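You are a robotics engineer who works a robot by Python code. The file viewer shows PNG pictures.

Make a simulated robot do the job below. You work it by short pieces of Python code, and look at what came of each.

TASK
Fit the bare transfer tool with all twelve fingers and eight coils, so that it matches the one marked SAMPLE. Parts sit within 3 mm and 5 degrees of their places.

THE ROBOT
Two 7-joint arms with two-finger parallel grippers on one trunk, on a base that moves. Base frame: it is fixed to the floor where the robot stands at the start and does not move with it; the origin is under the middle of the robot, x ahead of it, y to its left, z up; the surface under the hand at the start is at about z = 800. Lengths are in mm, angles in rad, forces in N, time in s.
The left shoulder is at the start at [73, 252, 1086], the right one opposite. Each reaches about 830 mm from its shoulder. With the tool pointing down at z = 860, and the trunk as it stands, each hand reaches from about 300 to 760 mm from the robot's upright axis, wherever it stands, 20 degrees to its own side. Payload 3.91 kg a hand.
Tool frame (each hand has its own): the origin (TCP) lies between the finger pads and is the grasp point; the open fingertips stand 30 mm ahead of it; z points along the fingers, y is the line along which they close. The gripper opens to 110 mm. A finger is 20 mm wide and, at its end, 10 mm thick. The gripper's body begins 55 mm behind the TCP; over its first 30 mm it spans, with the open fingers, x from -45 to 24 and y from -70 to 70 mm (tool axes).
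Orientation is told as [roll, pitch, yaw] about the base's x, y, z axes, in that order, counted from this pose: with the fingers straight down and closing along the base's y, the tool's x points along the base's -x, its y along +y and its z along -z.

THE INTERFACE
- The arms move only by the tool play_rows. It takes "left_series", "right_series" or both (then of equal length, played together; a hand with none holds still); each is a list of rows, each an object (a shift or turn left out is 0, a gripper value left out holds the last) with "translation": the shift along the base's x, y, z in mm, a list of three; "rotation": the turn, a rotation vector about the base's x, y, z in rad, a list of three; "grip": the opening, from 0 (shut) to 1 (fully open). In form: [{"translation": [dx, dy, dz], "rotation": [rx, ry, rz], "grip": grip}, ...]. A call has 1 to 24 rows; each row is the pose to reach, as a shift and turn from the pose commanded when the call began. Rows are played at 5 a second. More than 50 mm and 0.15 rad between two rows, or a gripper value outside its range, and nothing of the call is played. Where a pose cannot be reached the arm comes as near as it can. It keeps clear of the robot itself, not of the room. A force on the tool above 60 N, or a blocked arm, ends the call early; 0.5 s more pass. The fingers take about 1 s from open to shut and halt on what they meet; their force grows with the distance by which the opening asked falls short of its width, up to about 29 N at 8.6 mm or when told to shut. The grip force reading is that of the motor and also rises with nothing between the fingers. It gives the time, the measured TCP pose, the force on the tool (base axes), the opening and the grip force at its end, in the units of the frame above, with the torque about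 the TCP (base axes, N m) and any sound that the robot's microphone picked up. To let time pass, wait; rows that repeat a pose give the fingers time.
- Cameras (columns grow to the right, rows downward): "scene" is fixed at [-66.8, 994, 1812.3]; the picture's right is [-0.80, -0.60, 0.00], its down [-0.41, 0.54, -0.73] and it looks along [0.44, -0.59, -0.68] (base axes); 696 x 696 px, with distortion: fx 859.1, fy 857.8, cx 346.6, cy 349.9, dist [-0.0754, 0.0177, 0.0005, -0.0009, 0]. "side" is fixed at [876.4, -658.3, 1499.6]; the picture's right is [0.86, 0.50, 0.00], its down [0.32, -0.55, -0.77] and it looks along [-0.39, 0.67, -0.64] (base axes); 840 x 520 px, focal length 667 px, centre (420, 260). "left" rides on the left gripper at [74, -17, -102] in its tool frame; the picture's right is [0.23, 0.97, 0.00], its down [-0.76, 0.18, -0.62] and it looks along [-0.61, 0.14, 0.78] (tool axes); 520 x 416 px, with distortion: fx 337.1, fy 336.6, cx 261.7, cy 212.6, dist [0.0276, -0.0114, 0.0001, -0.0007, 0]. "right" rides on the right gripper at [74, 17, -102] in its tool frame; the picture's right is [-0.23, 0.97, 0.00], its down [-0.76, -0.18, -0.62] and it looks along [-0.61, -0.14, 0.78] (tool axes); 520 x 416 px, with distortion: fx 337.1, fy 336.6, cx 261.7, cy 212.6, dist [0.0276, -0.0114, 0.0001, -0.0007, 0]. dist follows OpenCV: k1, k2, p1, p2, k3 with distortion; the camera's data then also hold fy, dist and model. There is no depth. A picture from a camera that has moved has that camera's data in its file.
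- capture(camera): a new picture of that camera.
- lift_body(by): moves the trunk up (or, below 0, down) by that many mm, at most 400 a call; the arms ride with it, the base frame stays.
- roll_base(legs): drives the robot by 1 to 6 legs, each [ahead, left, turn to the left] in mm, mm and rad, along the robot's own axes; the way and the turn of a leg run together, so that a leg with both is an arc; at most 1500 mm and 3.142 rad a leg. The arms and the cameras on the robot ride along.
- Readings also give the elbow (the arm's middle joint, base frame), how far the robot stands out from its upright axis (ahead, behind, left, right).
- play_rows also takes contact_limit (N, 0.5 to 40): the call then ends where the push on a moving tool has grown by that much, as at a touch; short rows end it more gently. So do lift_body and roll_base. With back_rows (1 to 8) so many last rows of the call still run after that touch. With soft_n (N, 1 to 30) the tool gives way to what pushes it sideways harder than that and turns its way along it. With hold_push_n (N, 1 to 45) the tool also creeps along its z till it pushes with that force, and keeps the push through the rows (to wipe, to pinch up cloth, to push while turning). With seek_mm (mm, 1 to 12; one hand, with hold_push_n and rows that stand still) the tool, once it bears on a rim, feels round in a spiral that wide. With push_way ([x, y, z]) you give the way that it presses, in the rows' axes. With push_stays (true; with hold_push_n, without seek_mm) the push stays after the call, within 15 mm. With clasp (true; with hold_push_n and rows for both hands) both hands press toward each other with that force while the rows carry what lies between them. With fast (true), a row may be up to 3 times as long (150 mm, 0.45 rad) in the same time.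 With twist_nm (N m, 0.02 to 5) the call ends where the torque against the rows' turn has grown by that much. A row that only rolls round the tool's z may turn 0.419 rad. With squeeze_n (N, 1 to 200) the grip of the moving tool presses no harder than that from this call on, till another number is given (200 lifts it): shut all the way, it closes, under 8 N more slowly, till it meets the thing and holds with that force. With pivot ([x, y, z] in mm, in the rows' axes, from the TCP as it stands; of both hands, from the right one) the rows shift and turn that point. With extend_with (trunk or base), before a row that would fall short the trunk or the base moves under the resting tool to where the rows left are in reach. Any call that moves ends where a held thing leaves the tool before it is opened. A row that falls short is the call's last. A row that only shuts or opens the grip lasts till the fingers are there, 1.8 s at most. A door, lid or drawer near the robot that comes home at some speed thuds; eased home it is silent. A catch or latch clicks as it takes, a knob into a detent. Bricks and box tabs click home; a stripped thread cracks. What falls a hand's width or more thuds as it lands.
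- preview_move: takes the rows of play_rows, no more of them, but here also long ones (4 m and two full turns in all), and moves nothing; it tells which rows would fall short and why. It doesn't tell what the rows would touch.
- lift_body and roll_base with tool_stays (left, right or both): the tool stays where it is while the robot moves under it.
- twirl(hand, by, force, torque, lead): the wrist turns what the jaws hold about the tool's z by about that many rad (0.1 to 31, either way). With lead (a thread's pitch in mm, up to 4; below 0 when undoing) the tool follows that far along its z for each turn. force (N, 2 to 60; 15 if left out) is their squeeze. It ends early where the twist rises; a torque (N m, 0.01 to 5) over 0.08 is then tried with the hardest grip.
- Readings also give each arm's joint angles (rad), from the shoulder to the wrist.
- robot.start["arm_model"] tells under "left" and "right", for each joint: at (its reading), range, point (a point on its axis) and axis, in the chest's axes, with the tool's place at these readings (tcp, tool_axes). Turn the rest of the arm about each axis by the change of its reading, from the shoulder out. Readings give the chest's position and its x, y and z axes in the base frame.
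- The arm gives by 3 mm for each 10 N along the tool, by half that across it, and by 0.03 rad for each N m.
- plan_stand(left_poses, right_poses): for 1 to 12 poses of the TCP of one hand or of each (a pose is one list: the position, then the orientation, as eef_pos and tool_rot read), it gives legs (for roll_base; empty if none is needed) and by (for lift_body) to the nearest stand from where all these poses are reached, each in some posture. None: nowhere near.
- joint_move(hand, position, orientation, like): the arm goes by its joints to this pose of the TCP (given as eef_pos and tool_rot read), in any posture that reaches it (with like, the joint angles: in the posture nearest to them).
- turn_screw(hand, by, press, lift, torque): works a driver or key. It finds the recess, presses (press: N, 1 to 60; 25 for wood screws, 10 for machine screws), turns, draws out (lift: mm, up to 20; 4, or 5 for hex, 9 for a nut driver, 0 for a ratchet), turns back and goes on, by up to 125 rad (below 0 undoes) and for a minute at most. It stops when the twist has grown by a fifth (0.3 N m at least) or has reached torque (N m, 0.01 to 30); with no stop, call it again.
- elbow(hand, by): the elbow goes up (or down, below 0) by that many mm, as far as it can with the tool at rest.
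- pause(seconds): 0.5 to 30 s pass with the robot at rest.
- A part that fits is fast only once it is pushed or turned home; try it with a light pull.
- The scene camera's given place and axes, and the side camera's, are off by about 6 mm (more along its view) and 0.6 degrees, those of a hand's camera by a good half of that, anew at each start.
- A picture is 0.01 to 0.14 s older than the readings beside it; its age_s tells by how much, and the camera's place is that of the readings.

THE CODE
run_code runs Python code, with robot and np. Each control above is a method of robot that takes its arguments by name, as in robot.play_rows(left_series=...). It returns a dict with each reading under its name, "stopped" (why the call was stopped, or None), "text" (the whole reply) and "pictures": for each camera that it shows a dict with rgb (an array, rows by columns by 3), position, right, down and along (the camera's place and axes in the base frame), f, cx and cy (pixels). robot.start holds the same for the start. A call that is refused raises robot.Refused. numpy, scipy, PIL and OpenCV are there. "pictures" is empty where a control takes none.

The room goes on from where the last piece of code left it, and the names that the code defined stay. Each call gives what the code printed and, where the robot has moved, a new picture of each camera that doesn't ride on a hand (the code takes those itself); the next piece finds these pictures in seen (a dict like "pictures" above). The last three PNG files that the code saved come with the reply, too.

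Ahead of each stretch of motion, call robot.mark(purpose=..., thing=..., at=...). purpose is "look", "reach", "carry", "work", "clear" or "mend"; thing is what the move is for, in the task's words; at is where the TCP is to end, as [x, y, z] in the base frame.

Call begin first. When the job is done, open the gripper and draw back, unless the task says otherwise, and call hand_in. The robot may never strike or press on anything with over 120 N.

Request:
begin()

```text
The code runs in /workdir/runs/start0.
time_s: 0.0
left_eef_pos: [469.3, 158.7, 1042.8]
left_tool_rot: [-0.001, 0.003, 0.0]
left_ft_force: [-0.3, -0.5, -0.7]
left_wrist_torque: [-0.03, 0.01, -0.01]
left_finger_gap: 110.1
left_gripper_force: 0.1
left_joint angles: [2.105, 0.595, -1.11, 1.854, 1.707, -2.011, 1.288]
left_elbow: [364.7, 412.6, 1099.5]
right_eef_pos: [535.9, -295.8, 1087.3]
right_tool_rot: [-0.001, 0.001, 0.0]
right_ft_force: [-0.3, -0.9, 0.1]
right_wrist_torque: [-0.02, 0.01, -0.04]
right_finger_gap: 110.1
right_gripper_force: 0.0
right_joint angles: [2.299, 0.799, -1.271, 1.538, -1.44, 2.011, -2.353]
right_elbow: [321.6, -472.5, 1141.1]
trunk travel left (down, up): [-350.0, 164.0]
robot x, y, heading: [0.1, -0.9, -0.002]
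stands out: [588.0, 306.0, 491.0, 546.0]
chest position: [56.9, -0.2, 1095.0]
chest axes: [[0.8595, 0.0, -0.5112], [0.0, 1.0, 0.0], [0.5112, 0.0, 0.8595]]
at 0 s; pictures: scene, side
```

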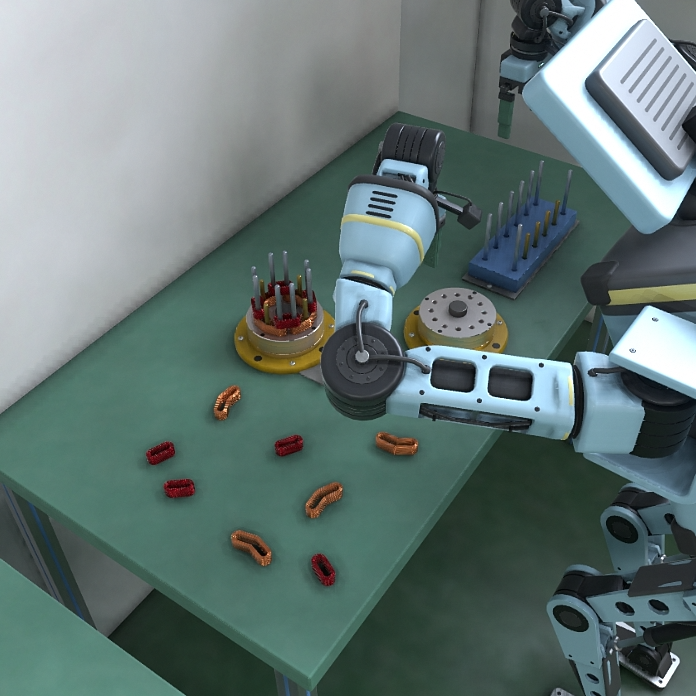

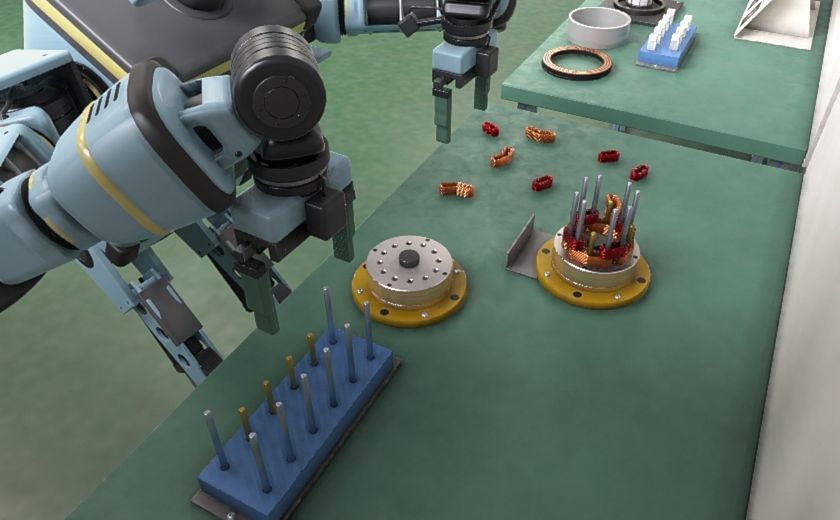

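```python
from PIL import Image
import cv2, os
print(robot.start.keys())
P={}
for c in ['scene','side','left','right']:
    r=robot.capture(camera=c)
    p=r['pictures'][c]
    P[c]=p
    print(c,{k:(v if k!='rgb' else v.shape) for k,v in p.items()})
def save(p,name,box=None,s=2):
    a=p['rgb'] if isinstance(p,dict) else p
    if box is not None: a=a[box[1]:box[3],box[0]:box[2]]
    a=cv2.resize(np.ascontiguousarray(a),None,fx=s,fy=s,interpolation=cv2.INTER_CUBIC)
    Image.fromarray(a).save(name)
save(P['left'],'l.png');save(P['right'],'r.png')
save(P['side'],'s.png',(490,150,680,330),6)
print(robot.start['arm_model'])
print(os.getcwd())
```

```text
dict_keys(['stopped', 'text', 'time_s', 'left_eef_pos', 'left_tool_rot', 'left_ft_force', 'left_wrist_torque', 'left_finger_gap', 'left_gripper_force', 'left_joint angles', 'left_elbow', 'right_eef_pos', 'right_tool_rot', 'right_ft_force', 'right_wrist_torque', 'right_finger_gap', 'right_gripper_force', 'right_joint angles', 'right_elbow', 'trunk travel left (down, up)', 'robot x, y, heading', 'stands out', 'chest position', 'chest axes', 'pictures', 'arm_model'])
scene {'position': array([ -66.8,  994. , 1812.3]), 'right': array([-0.7981, -0.6025,  0.    ]), 'down': array([-0.4089,  0.5417, -0.7344]), 'along': array([ 0.4425, -0.5861, -0.6787]), 'f': 859.1, 'cx': 346.6, 'cy': 349.9, 'fy': 857.8, 'dist': array([-0.0754,  0.0177,  0.0005, -0.0009,  0.    ]), 'model': 'radial', 'age_s': 0.036, 'rgb': (696, 696, 3)}
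side {'position': array([ 876.4, -658.3, 1499.6]), 'right': array([0.8641, 0.5034, 0.    ]), 'down': array([ 0.321 , -0.5511, -0.7702]), 'along': array([-0.3877,  0.6655, -0.6378]), 'f': 667.2, 'cx': 420.0, 'cy': 260.0, 'age_s': 0.043, 'rgb': (520, 840, 3)}
left {'position': array([ 395.3,  142.6, 1144.2]), 'right': array([-2.265e-01,  9.740e-01, -6.000e-04]), 'down': array([0.7613, 0.1774, 0.6236]), 'along': array([ 0.6076,  0.1409, -0.7817]), 'f': 337.1, 'cx': 261.7, 'cy': 212.6, 'fy': 336.6, 'dist': array([ 0.0276, -0.0114,  0.0001, -0.0007,  0.    ]), 'model': 'radial', 'age_s': 0.031, 'rgb': (416, 520, 3)}
right {'position': array([ 463. , -277.5, 1188. ]), 'right': array([2.280e-01, 9.736e-01, 6.000e-04]), 'down': array([ 0.7606, -0.1785,  0.6242]), 'along': array([ 0.6079, -0.1419, -0.7813]), 'f': 337.1, 'cx': 261.7, 'cy': 212.6, 'fy': 336.6, 'dist': array([ 0.0276, -0.0114,  0.0001, -0.0007,  0.    ]), 'model': 'radial', 'age_s': 0.036, 'rgb': (416, 520, 3)}
{'left': {'at': [2.10487, 0.59533, -1.11073, 1.85302, 1.70676, -2.0101, 1.28735], 'range': [[-1.15192, 2.96706], [-0.40143, 2.56563], [-2.56563, 2.56563], [0.03491, 2.51327], [-2.86234, 2.86234], [-2.00713, 2.00713], [-3.00197, 3.00197]], 'point': [[20.0, 182.0, 0.0], [20.0, 252.0, 0.0], [91.2, 308.0, 42.1], [263.4, 416.3, 159.4], [285.6, 340.9, 225.6], [285.6, 159.4, 329.1], [313.6, 159.4, 281.8]], 'axis': [[0.0, -1.0, 0.0], [-0.509, 0.0, 0.8607], [-0.7127, -0.5607, -0.4215], [0.6704, -0.3677, -0.6445], [0.0002, 0.8687, -0.4954], [-0.826, -0.2791, -0.4897], [-0.5102, 0.001, 0.86]], 'slides': [False, False, False, False, False, False, False], 'tcp': [382.5, 159.3, 165.7], 'tool_axes': [[-0.86, 0.0007, -0.5102], [0.0011, 1.0, -0.0005], [0.5102, -0.001, -0.86]]}, 'right': {'at': [2.2993, 0.79866, -1.2699, 1.53816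, -1.4392, 2.00992, -2.35218], 'range': [[-1.15192, 2.96706], [-0.40143, 2.56563], [-2.56563, 2.56563], [0.03491, 2.51327], [-2.86234, 2.86234], [-2.00713, 2.00713], [-3.00197, 3.00197]], 'point': [[20.0, -182.0, 0.0], [20.0, -252.0, 0.0], [72.0, -323.5, 46.4], [202.6, -470.4, 174.9], [250.4, -429.4, 256.1], [319.4, -295.2, 400.6], [347.5, -295.2, 353.3]], 'axis': [[0.0, -1.0, 0.0], [0.6657, 0.0, -0.7462], [0.5206, -0.7165, 0.4644], [-0.7943, -0.2067, 0.5713], [0.3301, 0.6426, 0.6915], [-0.6099, 0.7043, -0.3633], [0.5117, -0.0001, -0.8592]], 'slides': [False, False, False, False, False, False, False], 'tcp': [416.6, -295.2, 237.3], 'tool_axes': [[-0.8592, 0.0001, -0.5117], [0.0001, 1.0, 0.0], [0.5117, -0.0001, -0.8592]]}}
/workdir/runs/start0
at 0 s; pictures: l.png, r.png, s.png
```

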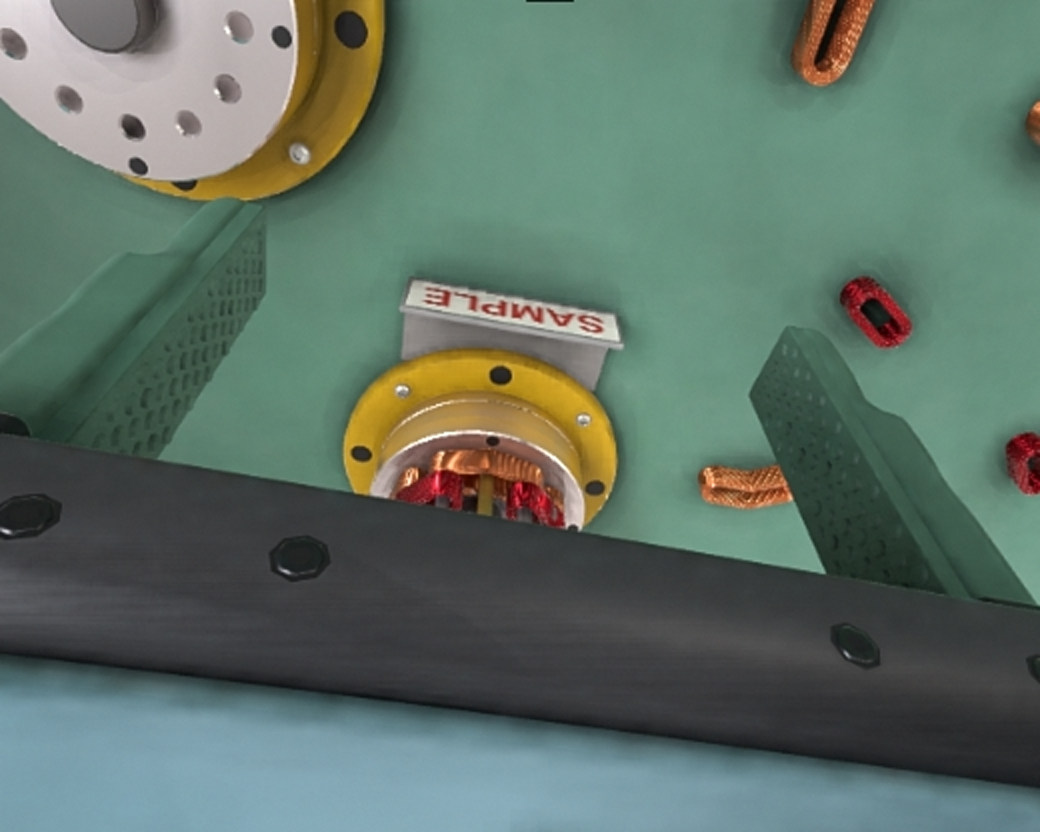

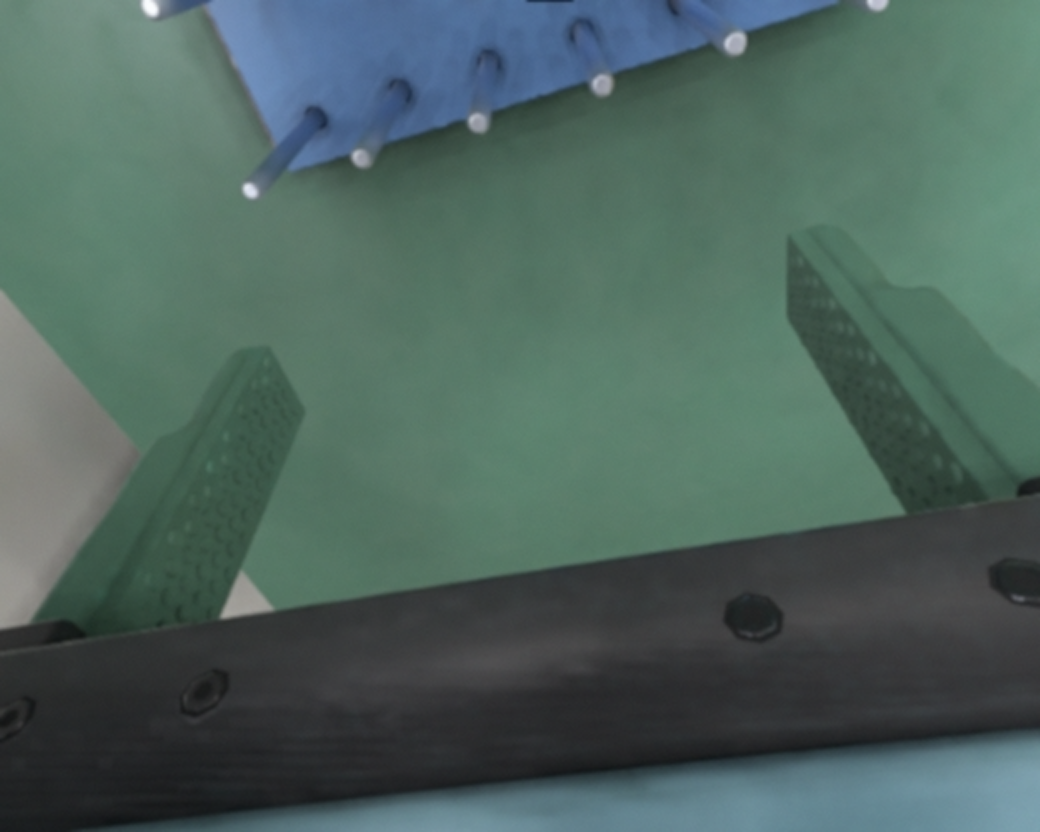

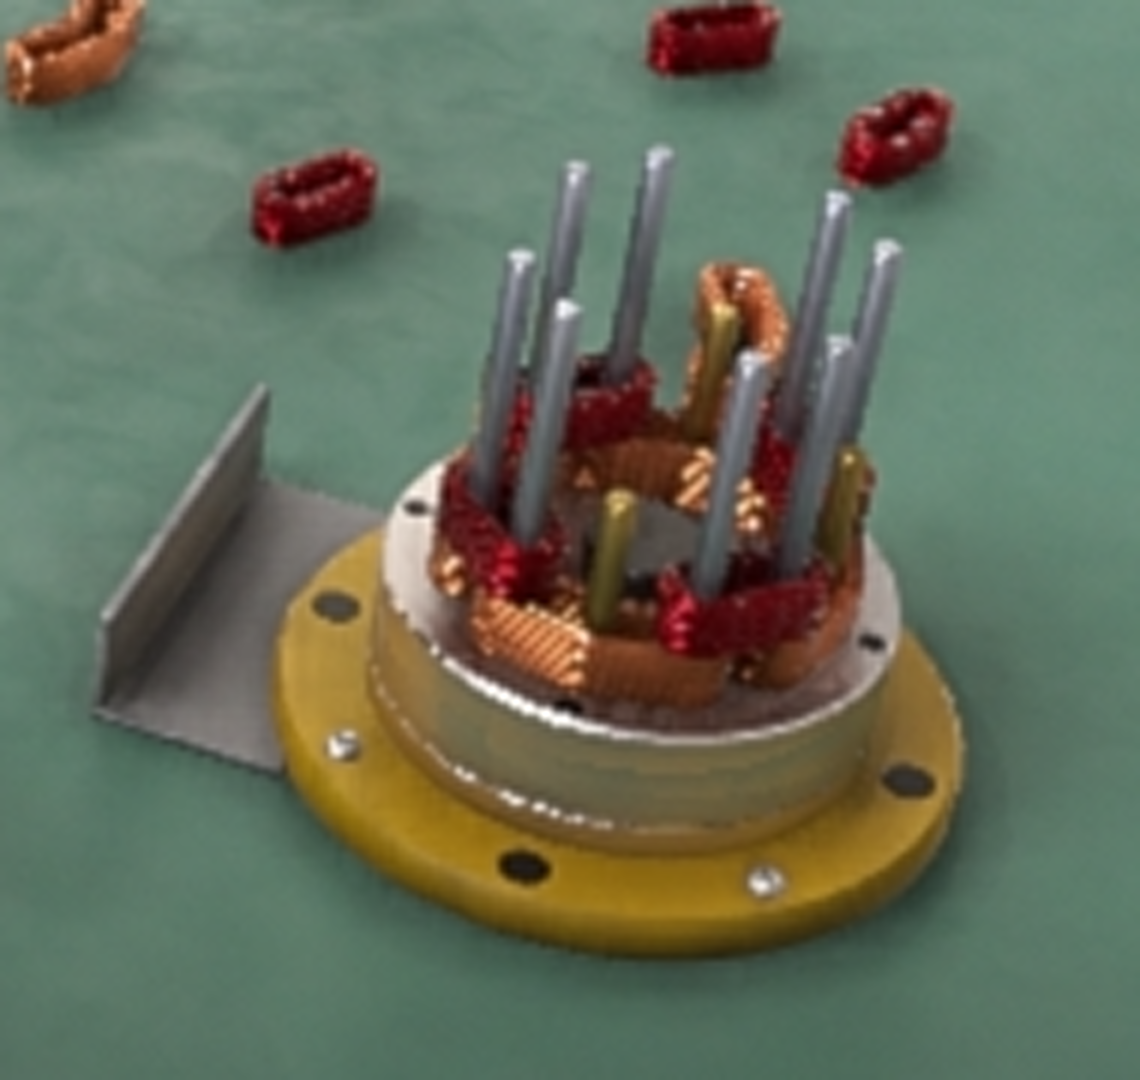

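```python
save(P['scene'],'a.png',(220,235,350,385),8)
save(P['side'],'b.png',(340,220,480,340),8)
save(P['scene'],'c.png',(390,140,600,370),5)
```

```text
at 0 s; pictures: a.png, b.png, c.png
```

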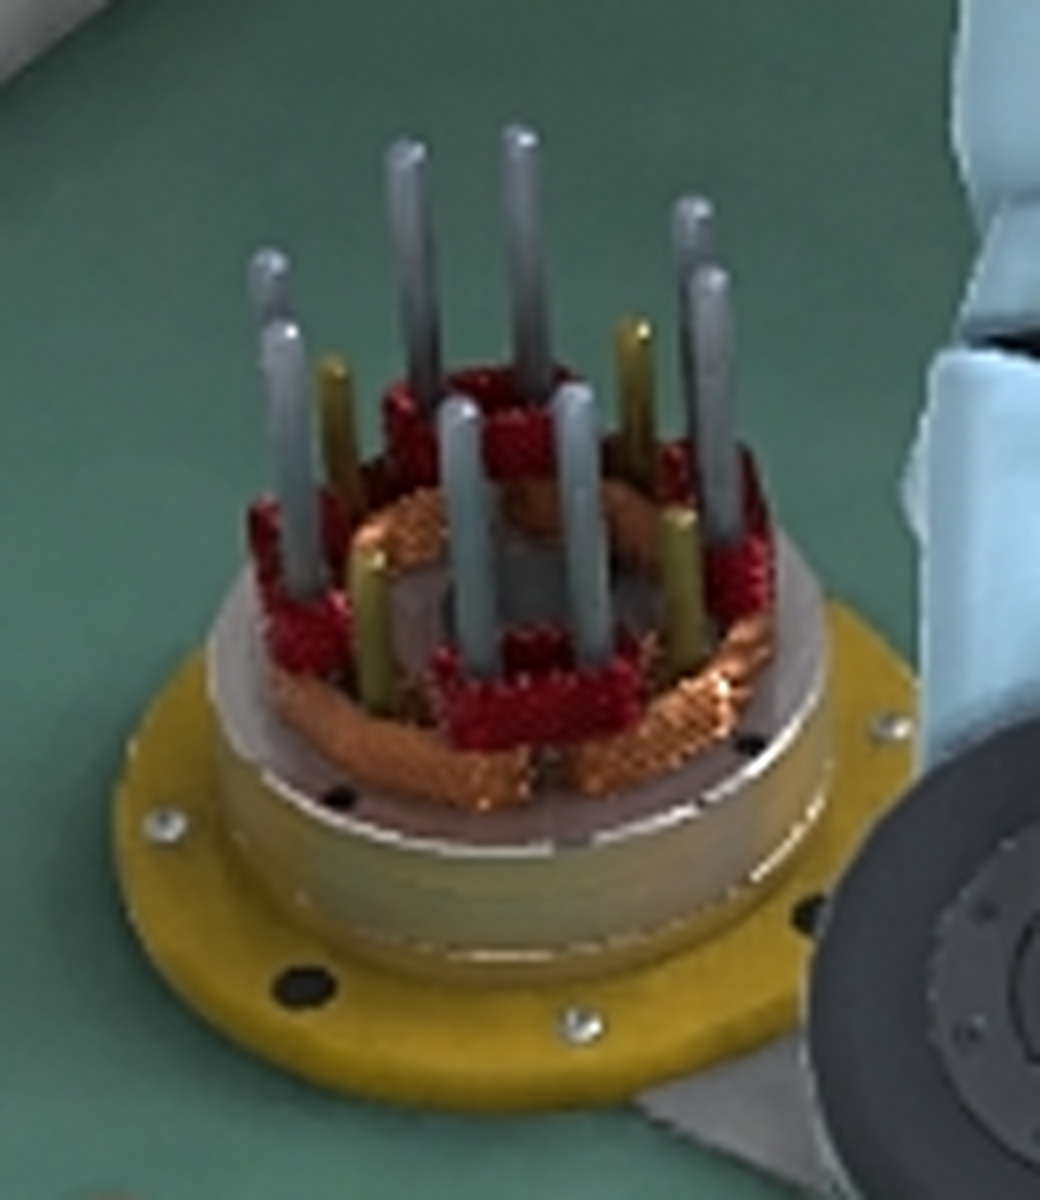

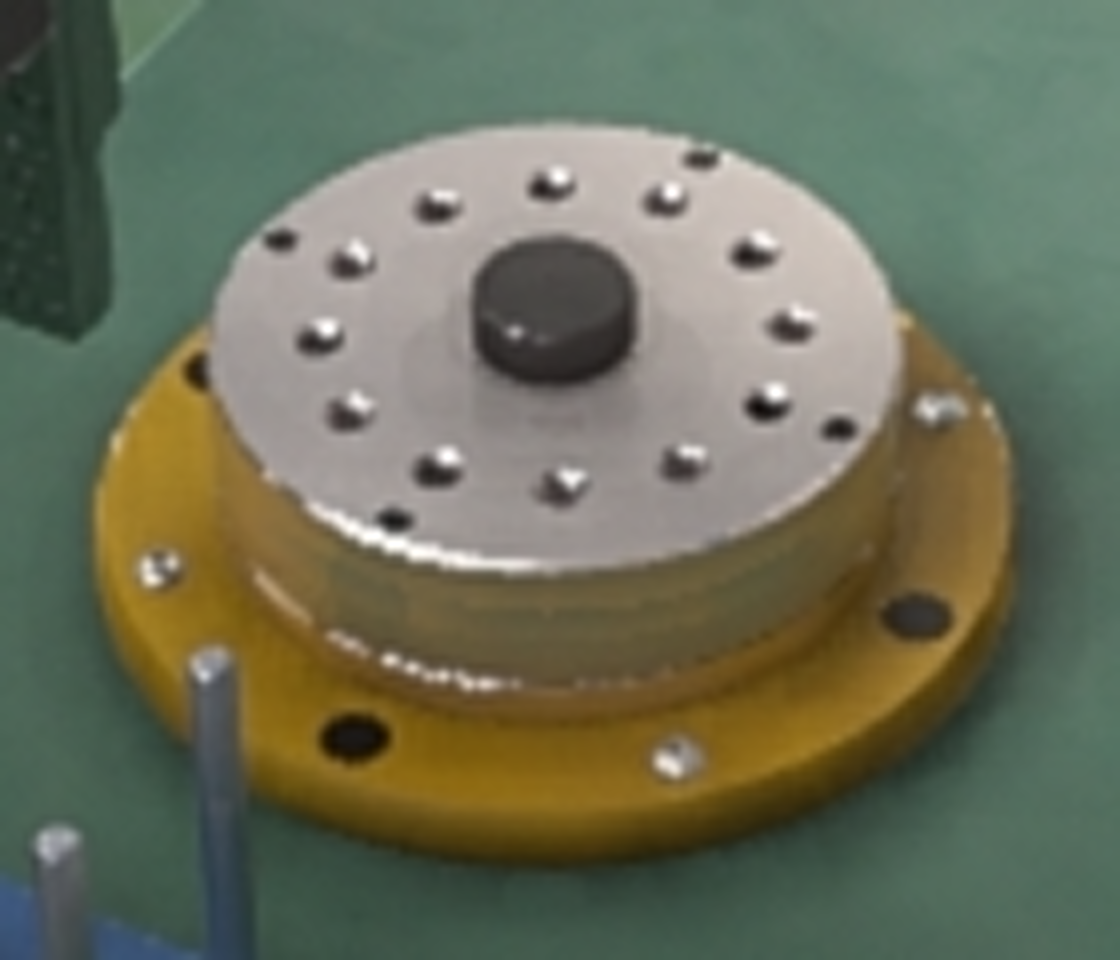

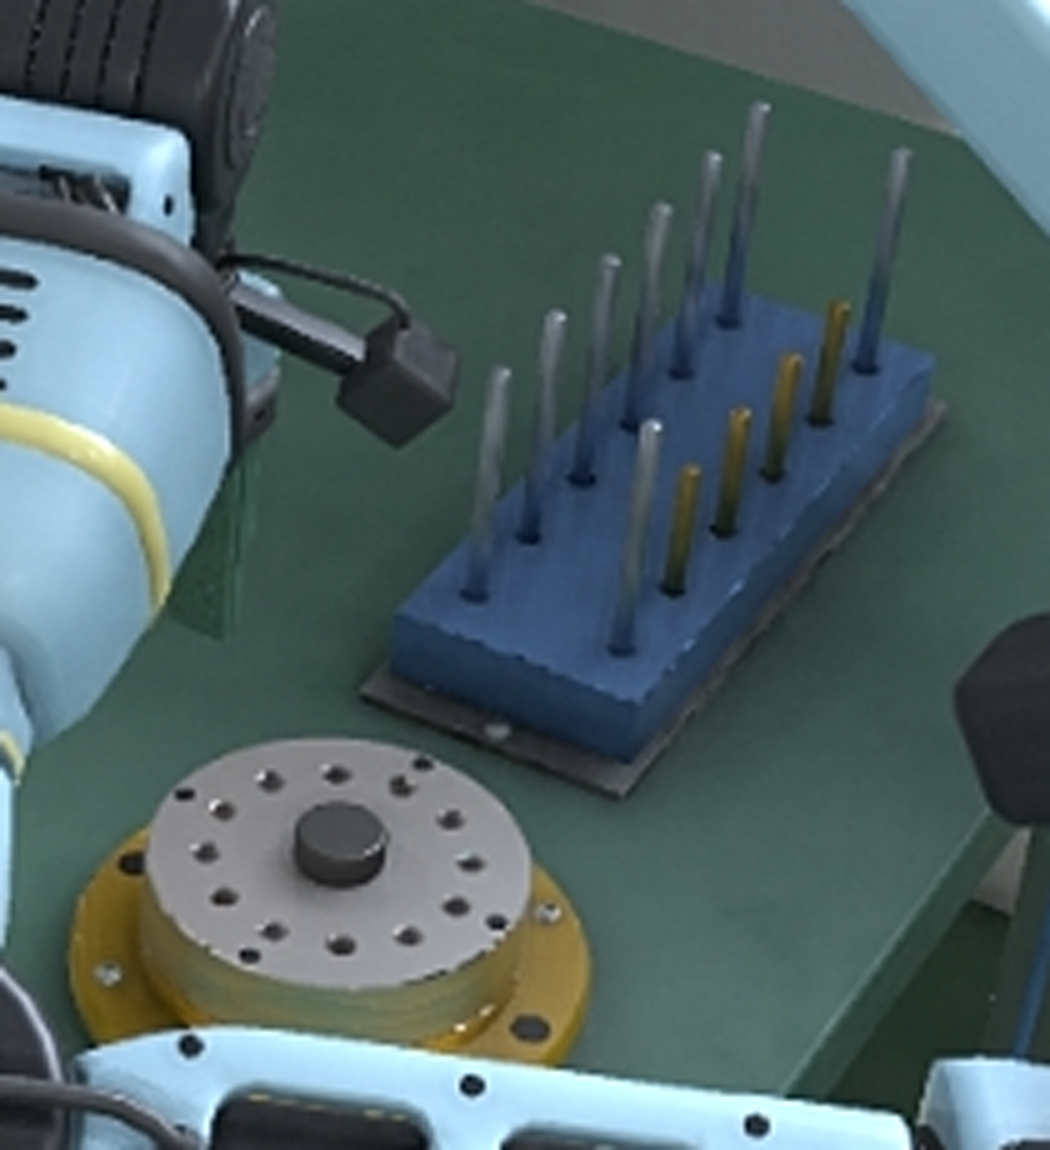

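```python
from scipy.spatial.transform import Rotation as Rot
from scipy.optimize import least_squares
np.set_printoptions(precision=2,suppress=True,linewidth=160)
def camK(p):
    return np.array([[p['f'],0,p['cx']],[0,p.get('fy',p['f']),p['cy']],[0,0,1.]]), np.array(p.get('dist',np.zeros(5)),float)
def camR(p):
    M=np.array([p['right'],p['down'],p['along']],float)
    U,_,Vt=np.linalg.svd(M); return U@Vt
def proj(p,X):
    X=np.atleast_2d(np.array(X,float)); K,d=camK(p)
    c=(X-p['position'])@camR(p).T
    x=c[:,0]/c[:,2];y=c[:,1]/c[:,2];r2=x*x+y*y
    k=1+d[0]*r2+d[1]*r2*r2+d[4]*r2**3
    xd=x*k+2*d[2]*x*y+d[3]*(r2+2*x*x); yd=y*k+d[2]*(r2+2*y*y)+2*d[3]*x*y
    return np.stack([K[0,0]*xd+K[0,2],K[1,1]*yd+K[1,2]],1)
def ray(p,uv):
    K,d=camK(p); uv=np.atleast_2d(np.array(uv,float))
    n=cv2.undistortPoints(uv.reshape(-1,1,2),K,d).reshape(-1,2)
    v=np.c_[n,np.ones(len(n))]@camR(p)
    return v/np.linalg.norm(v,axis=1,keepdims=True)
def onz(p,uv,z):
    v=ray(p,uv); t=(z-p['position'][2])/v[:,2]
    return p['position']+v*t[:,None]
def tri(obs):
    A=np.zeros((3,3));b=np.zeros(3)
    for p,uv in obs:
        v=ray(p,uv)[0];M=np.eye(3)-np.outer(v,v);A+=M;b+=M@p['position']
    X=np.linalg.solve(A,b)
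    return X,[float(np.linalg.norm(proj(p,X)[0]-uv).round(1)) for p,uv in obs]
def unz(pts,o,s): return (np.array(pts,float)+0.5)/s-0.5+np.array(o)
sideH=unz([(552,184),(665,198),(755,248),(792,323),(768,403),(685,461),(563,484),(439,467),(352,410),(320,336),(352,258),(437,205)],(340,220),8)
sideD=unz([(702,159),(839,428),(394,519),(281,240)],(340,220),8)
scH=unz([(337,773),(402,784),(450,818),(470,861),(457,905),(408,936),(341,944),(273,931),(224,896),(205,852),(221,809),(268,779)],(390,140),5)
scD=unz([(423,764),(497,921),(249,956),(184,793)],(390,140),5)
lH=unz([(12,43),(69,98),(133,126),(189,123),(228,88),(238,26)],(0,0),2)
lD=unz([(138,166),(282,37)],(0,0),2)
X,e=tri([(P['side'],sideH.mean(0)),(P['scene'],scH.mean(0))]);print(X,e)
for nm,p,H in [('side',P['side'],sideH),('side',P['side'],sideD),('scene',P['scene'],scH),('scene',P['scene'],scD),('left',P['left'],lH),('left',P['left'],lD)]:
    W=onz(p,H,X[2]);print(nm);print(np.c_[W,np.linalg.norm(W[:,:2]-X[:2],axis=1),np.degrees(np.arctan2(W[:,1]-X[1],W[:,0]-X[0]))])
save(P['side'],'a.png',(180,270,410,520),4)
save(P['scene'],'b.png',(130,370,440,600),4)
save(P['side'],'c.png',(425,105,665,225),5)
```

```text
[468.06 -10.87 864.79] [7.2, 6.3]
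side
[[ 454.08   31.62  864.79   44.73  108.2 ]
 [ 475.06   38.81  864.79   50.17   81.97]
 [ 497.48   34.15  864.79   53.78   56.83]
 [ 514.36   18.16  864.79   54.65   32.08]
 [ 521.71   -4.15  864.79   54.07    7.13]
 [ 516.62  -25.81  864.79   50.81  -17.11]
 [ 500.78  -42.32  864.79   45.39  -43.86]
 [ 479.05  -49.61  864.79   40.27  -74.16]
 [ 456.93  -44.17  864.79   35.11 -108.48]
 [ 440.36  -29.33  864.79   33.28 -146.31]
 [ 433.05   -6.88  864.79   35.24  173.5 ]
 [ 438.4    14.94  864.79   39.32  138.97]]
side
[[475.15  52.96 864.79  64.23  83.66]
 [536.3   -3.77 864.79  68.62   5.94]
 [479.56 -65.63 864.79  55.95 -78.13]
 [418.45  -9.08 864.79  49.64 177.94]]
scene
[[ 483.35  -55.66  864.79   47.34  -71.15]
 [ 461.99  -64.21  864.79   53.69  -96.49]
 [ 439.05  -58.22  864.79   55.53 -121.49]
 [ 421.78  -42.35  864.79   55.97 -145.77]
 [ 413.57  -19.62  864.79   55.19 -170.88]
 [ 418.6     4.18  864.79   51.7   163.08]
 [ 434.44   21.27  864.79   46.51  136.29]
 [ 456.17   29.41  864.79   41.99  106.44]
 [ 479.1    24.13  864.79   36.7    72.48]
 [ 496.86    8.52  864.79   34.72   33.95]
 [ 505.05  -14.34  864.79   37.16   -5.36]
 [ 500.87  -38.19  864.79   42.7   -39.78]]
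scene
[[ 461.85  -78.29  864.79   67.71  -95.26]
 [ 398.56  -20.62  864.79   70.18 -172.01]
 [ 455.78   45.02  864.79   57.22  102.39]
 [ 520.09  -13.93  864.79   52.12   -3.37]]
left
[[482.01 -26.87 864.79  21.23 -48.91]
 [496.83 -10.42 864.79  28.78   0.9 ]
 [501.77  11.63 864.79  40.53  33.71]
 [495.58  32.68 864.79  51.51  57.71]
 [479.26  47.84 864.79  59.77  79.2 ]
 [457.54  52.22 864.79  63.96  99.46]]
left
[[517.33  11.6  864.79  54.16  24.51]
 [457.4   67.45 864.79  79.04  97.75]]
at 0 s; pictures: a.png, b.png, c.png
```

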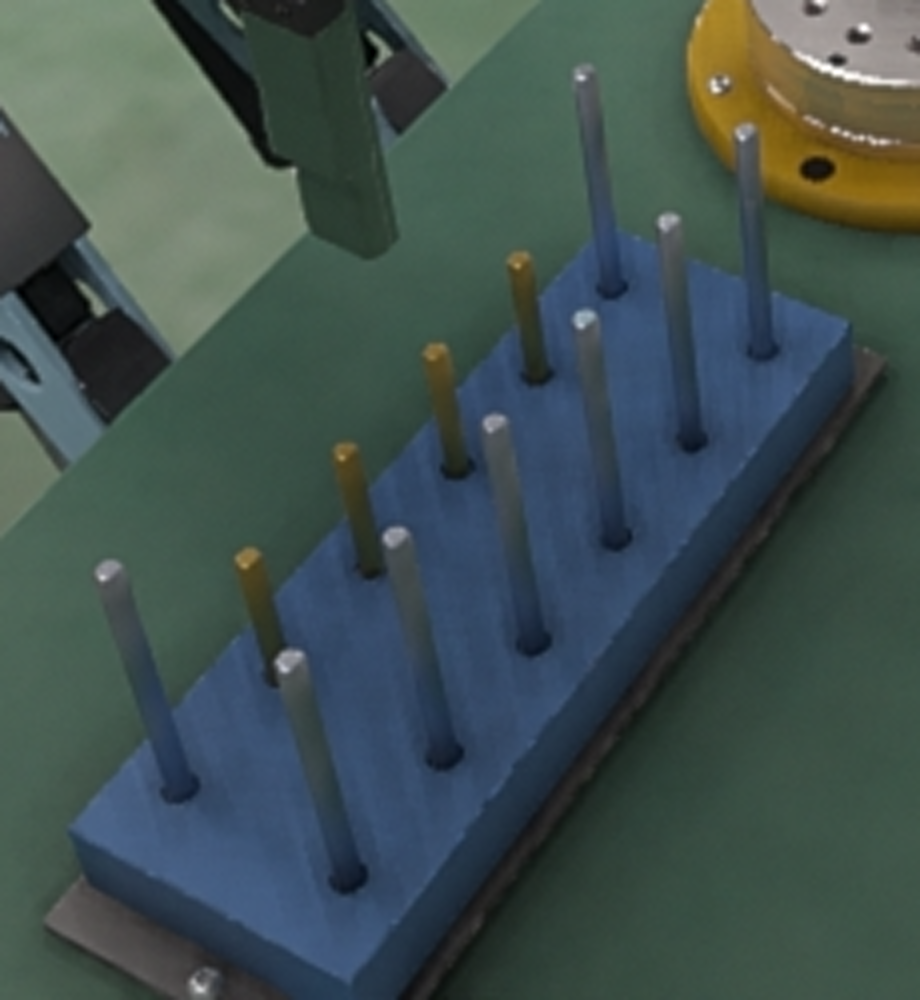

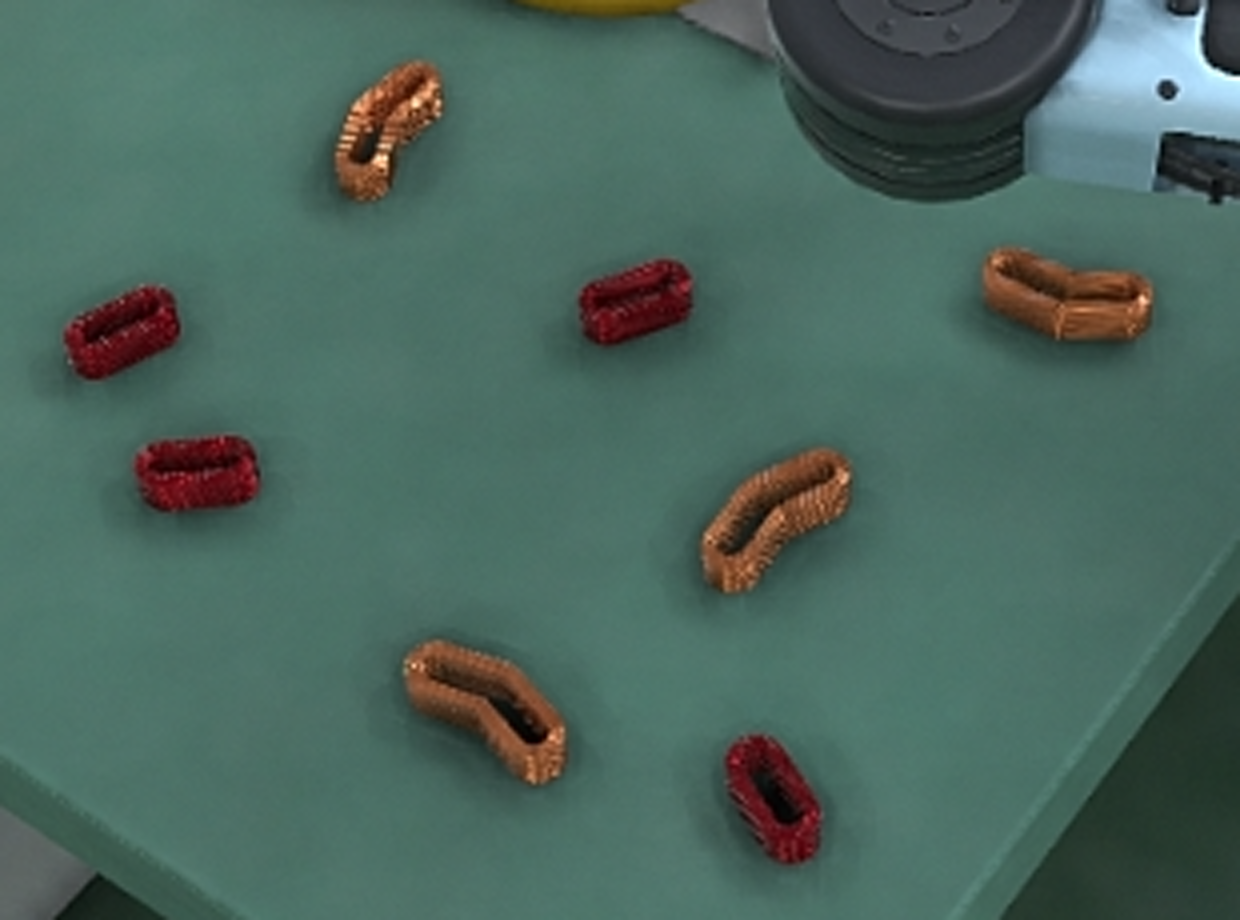

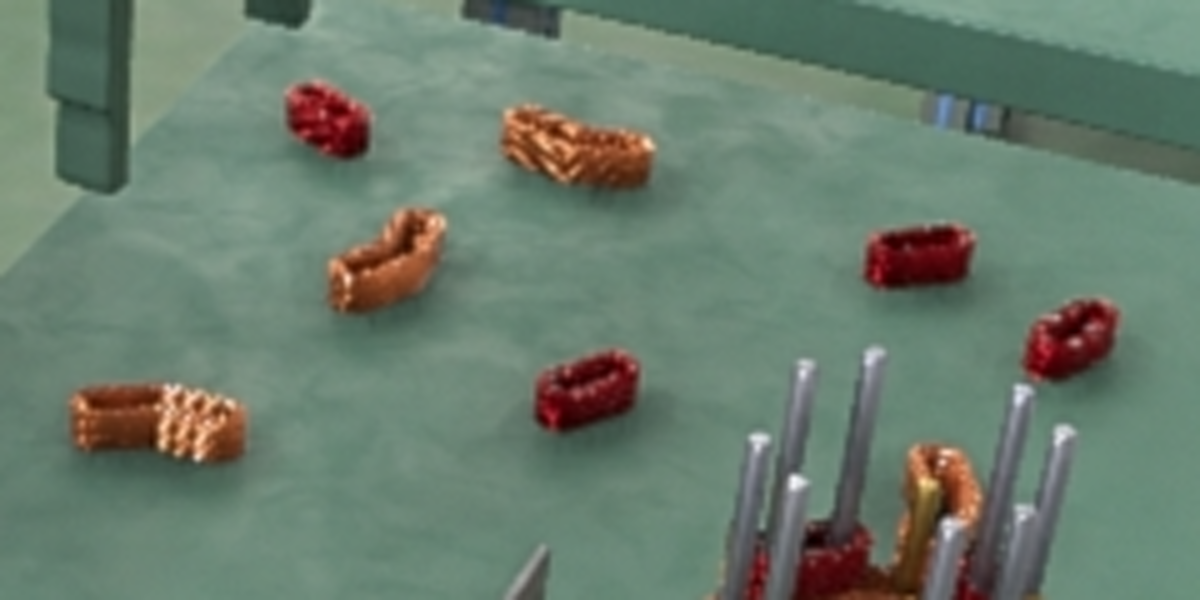

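```python
obs={}  # name -> list of (cam, uv)
def add(names,cam,uvs):
    for n,u in zip(names,uvs):
        if n: obs.setdefault(n,[]).append((cam,np.array(u,float)))
A=[f'A{i}' for i in range(6)];B=[f'B{i}' for i in range(6)]
o=(180,270)
add([a+'t' for a in A],'side',unz([(745,131),(669,220),(585,319),(495,423),(396,536),(290,659)],o,4))
add([a+'b' for a in A],'side',unz([(762,349),(691,439),(616,537),(533,641),(443,755),(347,876)],o,4))
add([a+'t' for a in B],'side',unz([(584,72),(519,259),(435,351),(346,451),(248,557),(109,571)],o,4))
add(['B0b','B1b','B2b','B3b',None,'B5b'],'side',unz([(611,286),(536,374),(456,466),(372,567),(280,676),(179,788)],o,4))
o=(390,140)
add([a+'t' for a in A],'scene',unz([(500,373),(555,316),(609,261),(660,209),(712,157),(760,107)],o,5))
add(['A0b','A1b','A2b',None,'A4b','A5b'],'scene',unz([(475,594),(529,536),(582,478),(634,424),(682,371),(730,320)],o,5))
add([a+'t' for a in B],'scene',unz([(651,426),(690,470),(740,412),(791,358),(839,306),(902,154)],o,5))
add([a+'b' for a in B],'scene',unz([(622,648),(674,588),(723,529),(773,473),(821,419),(866,367)],o,5))
add(['A5t','A4t','A3t','A2t','A1t','B5t','A5b','A4b','A3b','A2b'],'right',unz([(250,190),(362,158),(479,123),(601,85),(735,43),(151,7),(316,118),(399,92),(489,63),(583,31)],(0,0),2))
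# holes index k: angle ~ 3+30k
add([f'H{k}' for k in [4,3,2,1,0,11,10,9,8,7,6,5]],'side',sideH)
add(['D3','D0','D9','D6'],'side',sideD)
add([f'H{k}' for k in [10,9,8,7,6,5,4,3,2,1,0,11]],'scene',scH)
add(['D9','D6','D3','D0'],'scene',scD)
add([f'H{k}' for k in [10,11,0,1,2,3]],'left',lH); add(['D0','D3'],'left',lD)
# sample tips
add([f'S{k}' for k in [4,5,2,1,7,8,10,11,3,9,0]],'side',unz([(659,155),(576,168),(837,199),(886,248),(520,258),(566,307),(752,359),(838,344),(723,311),(620,497),(851,454)],(490,150),6))
add([f'S{k}' for k in [11,10,1,2,4,5,7,8,0,9,3,6]],'scene',unz([(406,148),(520,135),(269,259),(282,327),(459,405),(574,391),(710,272),(693,206),(334,364),(634,326),(371,556),(679,516)],(220,235),8))
# coil centres (mid height)
add(['R0','R1','R2','R3','C0','C1','C2'],'scene',unz([(636,301),(123,331),(197,473),(773,798),(1068,298),(772,515),(490,710)],(130,370),4))
add(['R0','R1','R2','R3','C0','C1','C2'],'side',unz([(587,390),(1072,338),(919,256),(328,119),(160,421),(390,263),(577,150)],(425,105),5))
add(['R0'],'left',unz([(876,312)],(0,0),2))
def adj(p,d):
    q=dict(p);R=camR(p)@Rot.from_rotvec(d[3:]).as_matrix().T
    q['position']=p['position']+d[:3];q['right'],q['down'],q['along']=R;return q
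names=[n for n in obs if len(obs[n])>1]
X0=np.array([tri([(P[c],u) for c,u in obs[n]])[0] for n in names])
cams=['scene','side','left','right'];sg={'scene':(5,.008),'side':(5,.008),'left':(2.5,.004),'right':(2.5,.004)}
def res(x):
    C={c:adj(P[c],x[6*i:6*i+6]) for i,c in enumerate(cams)};X=x[24:].reshape(-1,3);r=[]
    for n,Xi in zip(names,X):
        w=1/0.35 if n[0] not in 'RC' else 1/1.0
        for c,u in obs[n]: r+=list((proj(C[c],Xi)[0]-u)*w)
    for i,c in enumerate(cams): r+=list(x[6*i:6*i+3]/sg[c][0])+list(x[6*i+3:6*i+6]/sg[c][1])
    for grp in (['H','D'],):
        z=np.array([Xi[2] for n,Xi in zip(names,X) if n[0] in grp]); r+=list((z-z.mean())/0.3)
    z=np.array([Xi[2] for n,Xi in zip(names,X) if n[0] in 'RC']); r+=list((z-z.mean())/1)
    z=np.array([Xi[2] for n,Xi in zip(names,X) if n[-1]=='b']); r+=list((z-z.mean())/0.3)
    return np.array(r)
s=least_squares(res,np.r_[np.zeros(24),X0.ravel()],x_scale=np.r_[np.tile([1,1,1,.001,.001,.001],4),np.ones(X0.size)],loss='soft_l1')
print(s.cost);
for i,c in enumerate(cams): print(c,s.x[6*i:6*i+3],np.degrees(s.x[6*i+3:6*i+6]))
W=dict(zip(names,s.x[24:].reshape(-1,3)))
CAL={c:s.x[6*i:6*i+6].copy() for i,c in enumerate(cams)}
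for n in names: print(n,W[n],[round(float(np.linalg.norm(proj(adj(P[c],CAL[c]),W[n])[0]-u)),1) for c,u in obs[n]])
Hc=np.mean([W[f'H{k}'] for k in range(12)],0);print(Hc)
print([(round(np.linalg.norm(W[f'H{k}'][:2]-Hc[:2]),1),round(np.degrees(np.arctan2(*(W[f'H{k}']-Hc)[1::-1])),1)) for k in range(12)])
```

```text
26.708289792825067
scene [ 1.69  1.02 -4.54] [ 0.83 -0.5  -0.1 ]
side [ 4.55 -2.17  1.49] [0.   0.39 0.4 ]
left [ 0.86 -0.32  2.49] [-0.22 -0.12  0.44]
right [-3.59  0.57 -1.49] [-0.12  0.02 -0.16]
A0t [ 512.29 -175.72  936.13] [0.1, 0.1]
A1t [ 514.73 -219.86  936.25] [0.3, 0.2, 0.1]
A2t [ 516.85 -264.16  935.88] [0.1, 0.1, 0.0]
A3t [ 518.91 -307.59  935.66] [0.3, 0.1, 0.2]
A4t [ 520.65 -351.81  935.84] [0.3, 0.2, 0.2]
A5t [ 522.29 -396.13  935.96] [0.4, 0.1, 0.2]
A0b [ 512.37 -175.92  837.15] [0.1, 0.1]
A1b [ 514.27 -219.71  837.14] [0.0, 0.1]
A2b [ 516.1  -263.58  837.09] [0.5, 0.4, 0.3]
A3b [ 518.5  -307.94  837.16] [0.1, 0.0]
A4b [ 520.49 -352.58  837.17] [0.1, 0.2, 0.1]
A5b [ 522.25 -396.09  837.09] [0.2, 0.4, 0.5]
B0t [ 452.64 -178.66  936.  ] [0.2, 0.3]
B1t [ 454.44 -222.5   891.15] [0.1, 0.2]
B2t [ 456.62 -266.63  891.3 ] [0.2, 0.4]
B3t [ 458.54 -310.48  890.67] [0.0, 0.0]
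B4t [ 460.02 -354.2   890.33] [0.0, 0.1]
B5t [ 462.68 -398.86  935.5 ] [0.2, 0.3, 0.1]
B0b [ 451.83 -178.34  837.26] [0.1, 0.2]
B1b [ 454.07 -222.86  837.16] [0.0, 0.0]
B2b [ 456.24 -266.86  837.22] [0.2, 0.3]
B3b [ 458.7  -311.12  837.12] [0.1, 0.2]
B5b [ 462.26 -399.12  837.08] [0.1, 0.2]
H4 [440.17  40.77 855.9 ] [0.1, 0.2]
H3 [462.3   47.54 855.94] [0.3, 0.4, 0.2]
H2 [485.    43.06 855.95] [0.2, 0.2, 0.1]
H1 [502.27  27.28 855.86] [0.1, 0.1, 0.0]
H0 [509.29   5.16 855.75] [0.4, 0.5, 0.4]
H11 [504.34 -17.83 855.87] [0.4, 0.7, 0.4]
H10 [488.62 -34.99 855.94] [0.3, 0.3, 0.1]
H9 [466.6  -42.53 856.01] [0.2, 0.3]
H8 [443.83 -36.79 855.96] [0.1, 0.2]
H7 [426.73 -21.42 855.91] [0.0, 0.0]
H6 [418.92   1.25 855.95] [0.2, 0.2]
H5 [424.18  23.97 855.86] [0.1, 0.1]
D3 [462.03  63.27 855.81] [0.3, 0.2, 0.2]
D0 [525.16   5.32 855.85] [0.4, 0.1, 0.1]
D9 [466.84 -57.89 855.74] [0.2, 0.3]
D6 [403.91  -0.36 855.82] [0.1, 0.1]
S4 [672.5  220.08 955.42] [0.1, 0.1]
S5 [656.59 203.49 955.61] [0.1, 0.1]
S2 [717.51 222.08 955.69] [0.0, 0.0]
S1 [734.49 206.72 955.62] [0.1, 0.1]
S7 [658.81 157.68 955.64] [0.1, 0.1]
S8 [675.69 142.71 955.8 ] [0.1, 0.1]
S10 [720.77 144.4  955.45] [0.1, 0.2]
S11 [736.63 161.36 955.2 ] [0.2, 0.2]
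S3 [694.35 227.46 910.8 ] [0.2, 0.2]
S9 [698.46 137.54 910.8 ] [0.0, 0.0]
S0 [741.73 183.94 910.3 ] [0.1, 0.1]
R0 [531.79 374.81 810.89] [0.2, 0.1, 0.3]
R1 [679.43 501.73 810.86] [0.1, 0.2]
R2 [608.48 533.   810.73] [0.0, 0.0]
R3 [354.47 515.89 810.9 ] [0.1, 0.3]
C0 [400.75 275.84 810.5 ] [0.3, 0.5]
C1 [427.58 422.94 810.65] [0.2, 0.3]
C2 [454.92 545.86 810.57] [0.3, 0.5]
[464.35   2.96 855.91]
[(np.float64(45.0), np.float64(2.8)), (np.float64(45.0), np.float64(32.7)), (np.float64(45.1), np.float64(62.8)), (np.float64(44.6), np.float64(92.6)), (np.float64(44.9), np.float64(122.6)), (np.float64(45.3), np.float64(152.4)), (np.float64(45.5), np.float64(-177.9)), (np.float64(44.8), np.float64(-147.1)), (np.float64(44.7), np.float64(-117.3)), (np.float64(45.5), np.float64(-87.2)), (np.float64(45.0), np.float64(-57.4)), (np.float64(45.1), np.float64(-27.5))]
at 0 s; pictures: none, as the robot has not moved
```

```python
R0m=np.diag([-1.,1.,-1.])
def Rtool(rpy): return Rot.from_euler('xyz',rpy).as_matrix()@R0m
ST=robot.capture(camera='side')
print(ST.keys())
def pose(h,st=None):
    st=st or ST
    return np.array(st[h+'_eef_pos'],float),Rtool(st[h+'_tool_rot'])
def rowto(h,p,yaw,grip=None,st=None,rp=(0,0)):
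    p0,R0=pose(h,st); R=Rtool([rp[0],rp[1],yaw])
    d={'translation':[float(v) for v in np.array(p)-p0],'rotation':[float(v) for v in Rot.from_matrix(R@R0.T).as_rotvec()]}
    if grip is not None: d['grip']=float(grip)
    return d
D=np.radians
for yaw in (-60,-25,0,35,60):
    pts=[(512,-176,931),(512,-176,1040),(500,27,1040),(500,27,950),(424,24,950),(424,24,1085),(522,-396,1060),(522,-396,930),(456,-266,893)]
    r=robot.preview_move(right_series=[rowto('right',p,D(yaw)) for p in pts])
    print(yaw,r['text'][:700])
```

```text
dict_keys(['stopped', 'text', 'taken', 'pictures'])
Traceback (most recent call last):
  File "code5", line 17, in <module>
    r=robot.preview_move(right_series=[rowto('right',p,D(yaw)) for p in pts])
                                       ~~~~~^^^^^^^^^^^^^^^^^^
  File "code5", line 10, in rowto
    p0,R0=pose(h,st); R=Rtool([rp[0],rp[1],yaw])
          ~~~~^^^^^^
  File "code5", line 8, in pose
    return np.array(st[h+'_eef_pos'],float),Rtool(st[h+'_tool_rot'])
                    ~~^^^^^^^^^^^^^^
KeyError: 'right_eef_pos'
at 0 s; pictures: none, as the robot has not moved
```

```python
print(ST['text'],ST['taken'])
ST=robot.start
for yaw in (-60,-25,0,35,60):
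    pts=[(512,-176,931),(512,-176,1040),(500,27,1040),(500,27,950),(424,24,950),(424,24,1085),(522,-396,1060),(522,-396,930),(456,-266,893)]
    r=robot.preview_move(right_series=[rowto('right',p,D(yaw)) for p in pts])
    print(yaw,r['text'][:900])
print(r.keys())
```

```text
taken 
-60 every row is in reach
-25 every row is in reach
0 every row is in reach
35 right hand would fall short: row 7, 8, 9 (row 7: joint 6, 7 at its end (1 is at the shoulder); short by 49.0 mm and 0.0 rad; another posture of the arm reaches the last pose; with extend_with the robot looks for a place from which the rows are in reach)
60 right hand would fall short: row 1, 2, 7, 8, 9 (row 1: joint 7 at its end (1 is at the shoulder); short by 14.0 mm and 0.07 rad; another posture of the arm reaches the last pose; with extend_with the robot looks for a place from which the rows are in reach)
dict_keys(['stopped', 'text', 'right hand would fall short', 'pictures'])
at 0 s; pictures: scene, side
```

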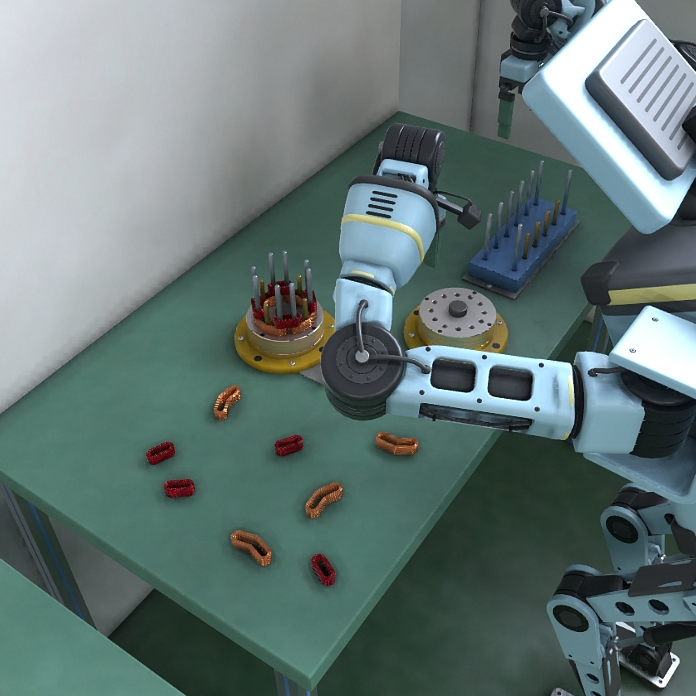

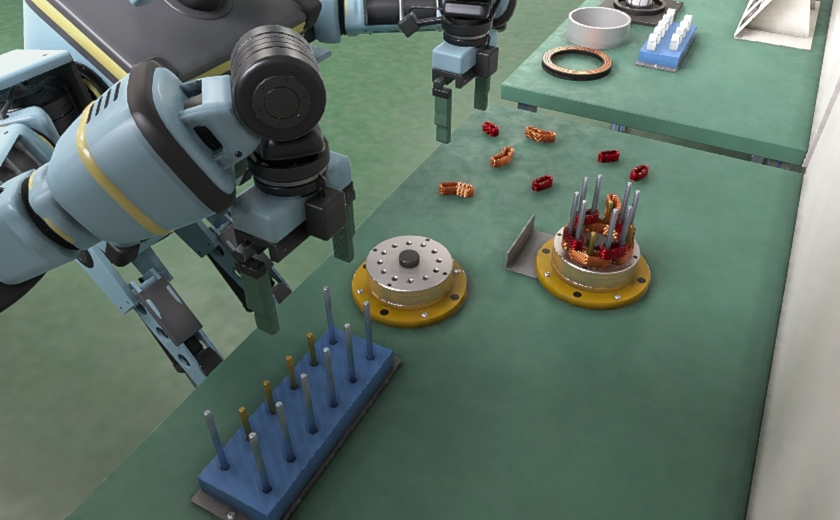

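```python
SC=adj(P['scene'],CAL['scene']);SD=adj(P['side'],CAL['side'])
cp={'C0':[(1003,264),(1068,285),(1134,287)],'C1':[(725,545),(762,503),(832,469)],'C2':[(430,661),(497,683),(541,733)],'C3':[(359,157),(374,112),(420,79)],
'R0':[(600,299),(672,277)],'R1':[(88,337),(158,303)],'R2':[(158,462),(237,453)],'R3':[(752,759),(795,820)]}
COIL={}
for n,u in cp.items():
    w=onz(SC,unz(u,(130,370),4),818)[:,:2]
    d=w[-1]-w[0];ang=np.degrees(np.arctan2(d[1],d[0]))
    if len(w)==3:
        nrm=np.array([-d[1],d[0]])/np.linalg.norm(d);off=(w[1]-(w[0]+w[2])/2)@nrm
        out=nrm*np.sign(off);c=(w[0]+w[2])/2+out*6
        COIL[n]=(c,np.degrees(np.arctan2(out[1],out[0])));print(n,c,'outward',round(COIL[n][1]),'len',np.linalg.norm(d).round(1),round(off,1),'r',np.linalg.norm(c).round())
    else:
        COIL[n]=(w.mean(0),ang+90);print(n,w.mean(0),'normal',round(ang+90),np.linalg.norm(d).round(1),'r',np.linalg.norm(w.mean(0)).round())
for n,(c,a) in COIL.items():
    for yaw in sorted([(a-90+180)%360-180,(a+90+180)%360-180]):
        r=robot.preview_move(left_series=[rowto('left',(c[0],c[1],920),D(yaw/2)),rowto('left',(c[0],c[1],900),D(yaw)),rowto('left',(c[0],c[1],838),D(yaw))])
        print(n,round(yaw),r['text'][:330])
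for yaw in (-177,-132,-87,-42,3,48,93,138):
    r=robot.preview_move(left_series=[rowto('left',(464,100,1000),D(yaw/2)),rowto('left',(464,3,1000),D(yaw)),rowto('left',(464,3,900),D(yaw))])
    print(yaw,r['text'][:330])
```

```text
C0 [400.62 277.58] outward 113 len 50.7 -4.7 r 487.0
C1 [430.26 421.74] outward -11 len 50.3 5.3 r 602.0
C2 [455.59 540.17] outward -89 len 50.0 6.7 r 707.0
C3 [674.18 364.36] outward 12 len 47.2 7.4 r 766.0
R0 [531.59 373.82] normal -31 28.9 r 650.0
R1 [678.01 501.22] normal -19 29.2 r 843.0
R2 [608.45 531.19] normal -45 28.7 r 808.0
R3 [353.64 516.48] normal 249 28.0 r 626.0
C0 -157 every row is in reach
C0 23 every row is in reach
C1 -101 every row is in reach
C1 79 every row is in reach
C2 -179 every row is in reach
C2 1 every row is in reach
C3 -78 every row is in reach
C3 102 every row is in reach
R0 -121 every row is in reach
R0 59 every row is in reach
R1 -109 left hand would fall short: row 1, 2, 3 (row 1: the arm is stretched; short by 17.0 mm and 0.035 rad; the last pose is in reach with the trunk moved by -100.0 mm; with extend_with the robot looks for a place from which the rows are in reach)
R1 71 left hand would fall short: row 1, 2, 3 (row 1: the arm is stretched; short by 16.0 mm and 0.017 rad; the last pose is in reach with the trunk moved by -100.0 mm; with extend_with the robot looks for a place from which the rows are in reach)
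R2 -135 every row is in reach
R2 45 every row is in reach
R3 -21 every row is in reach
R3 159 every row is in reach
-177 every row is in reach
-132 every row is in reach
-87 every row is in reach
-42 every row is in reach
3 every row is in reach
48 every row is in reach
93 every row is in reach
138 left hand would fall short: row 2, 3 (row 2: joint 1, 7 at its end (1 is at the shoulder); short by 33.0 mm and 0.419 rad; another posture of the arm reaches the last pose; with extend_with the robot looks for a place from which the rows are in reach)
at 0 s; pictures: scene, side
```

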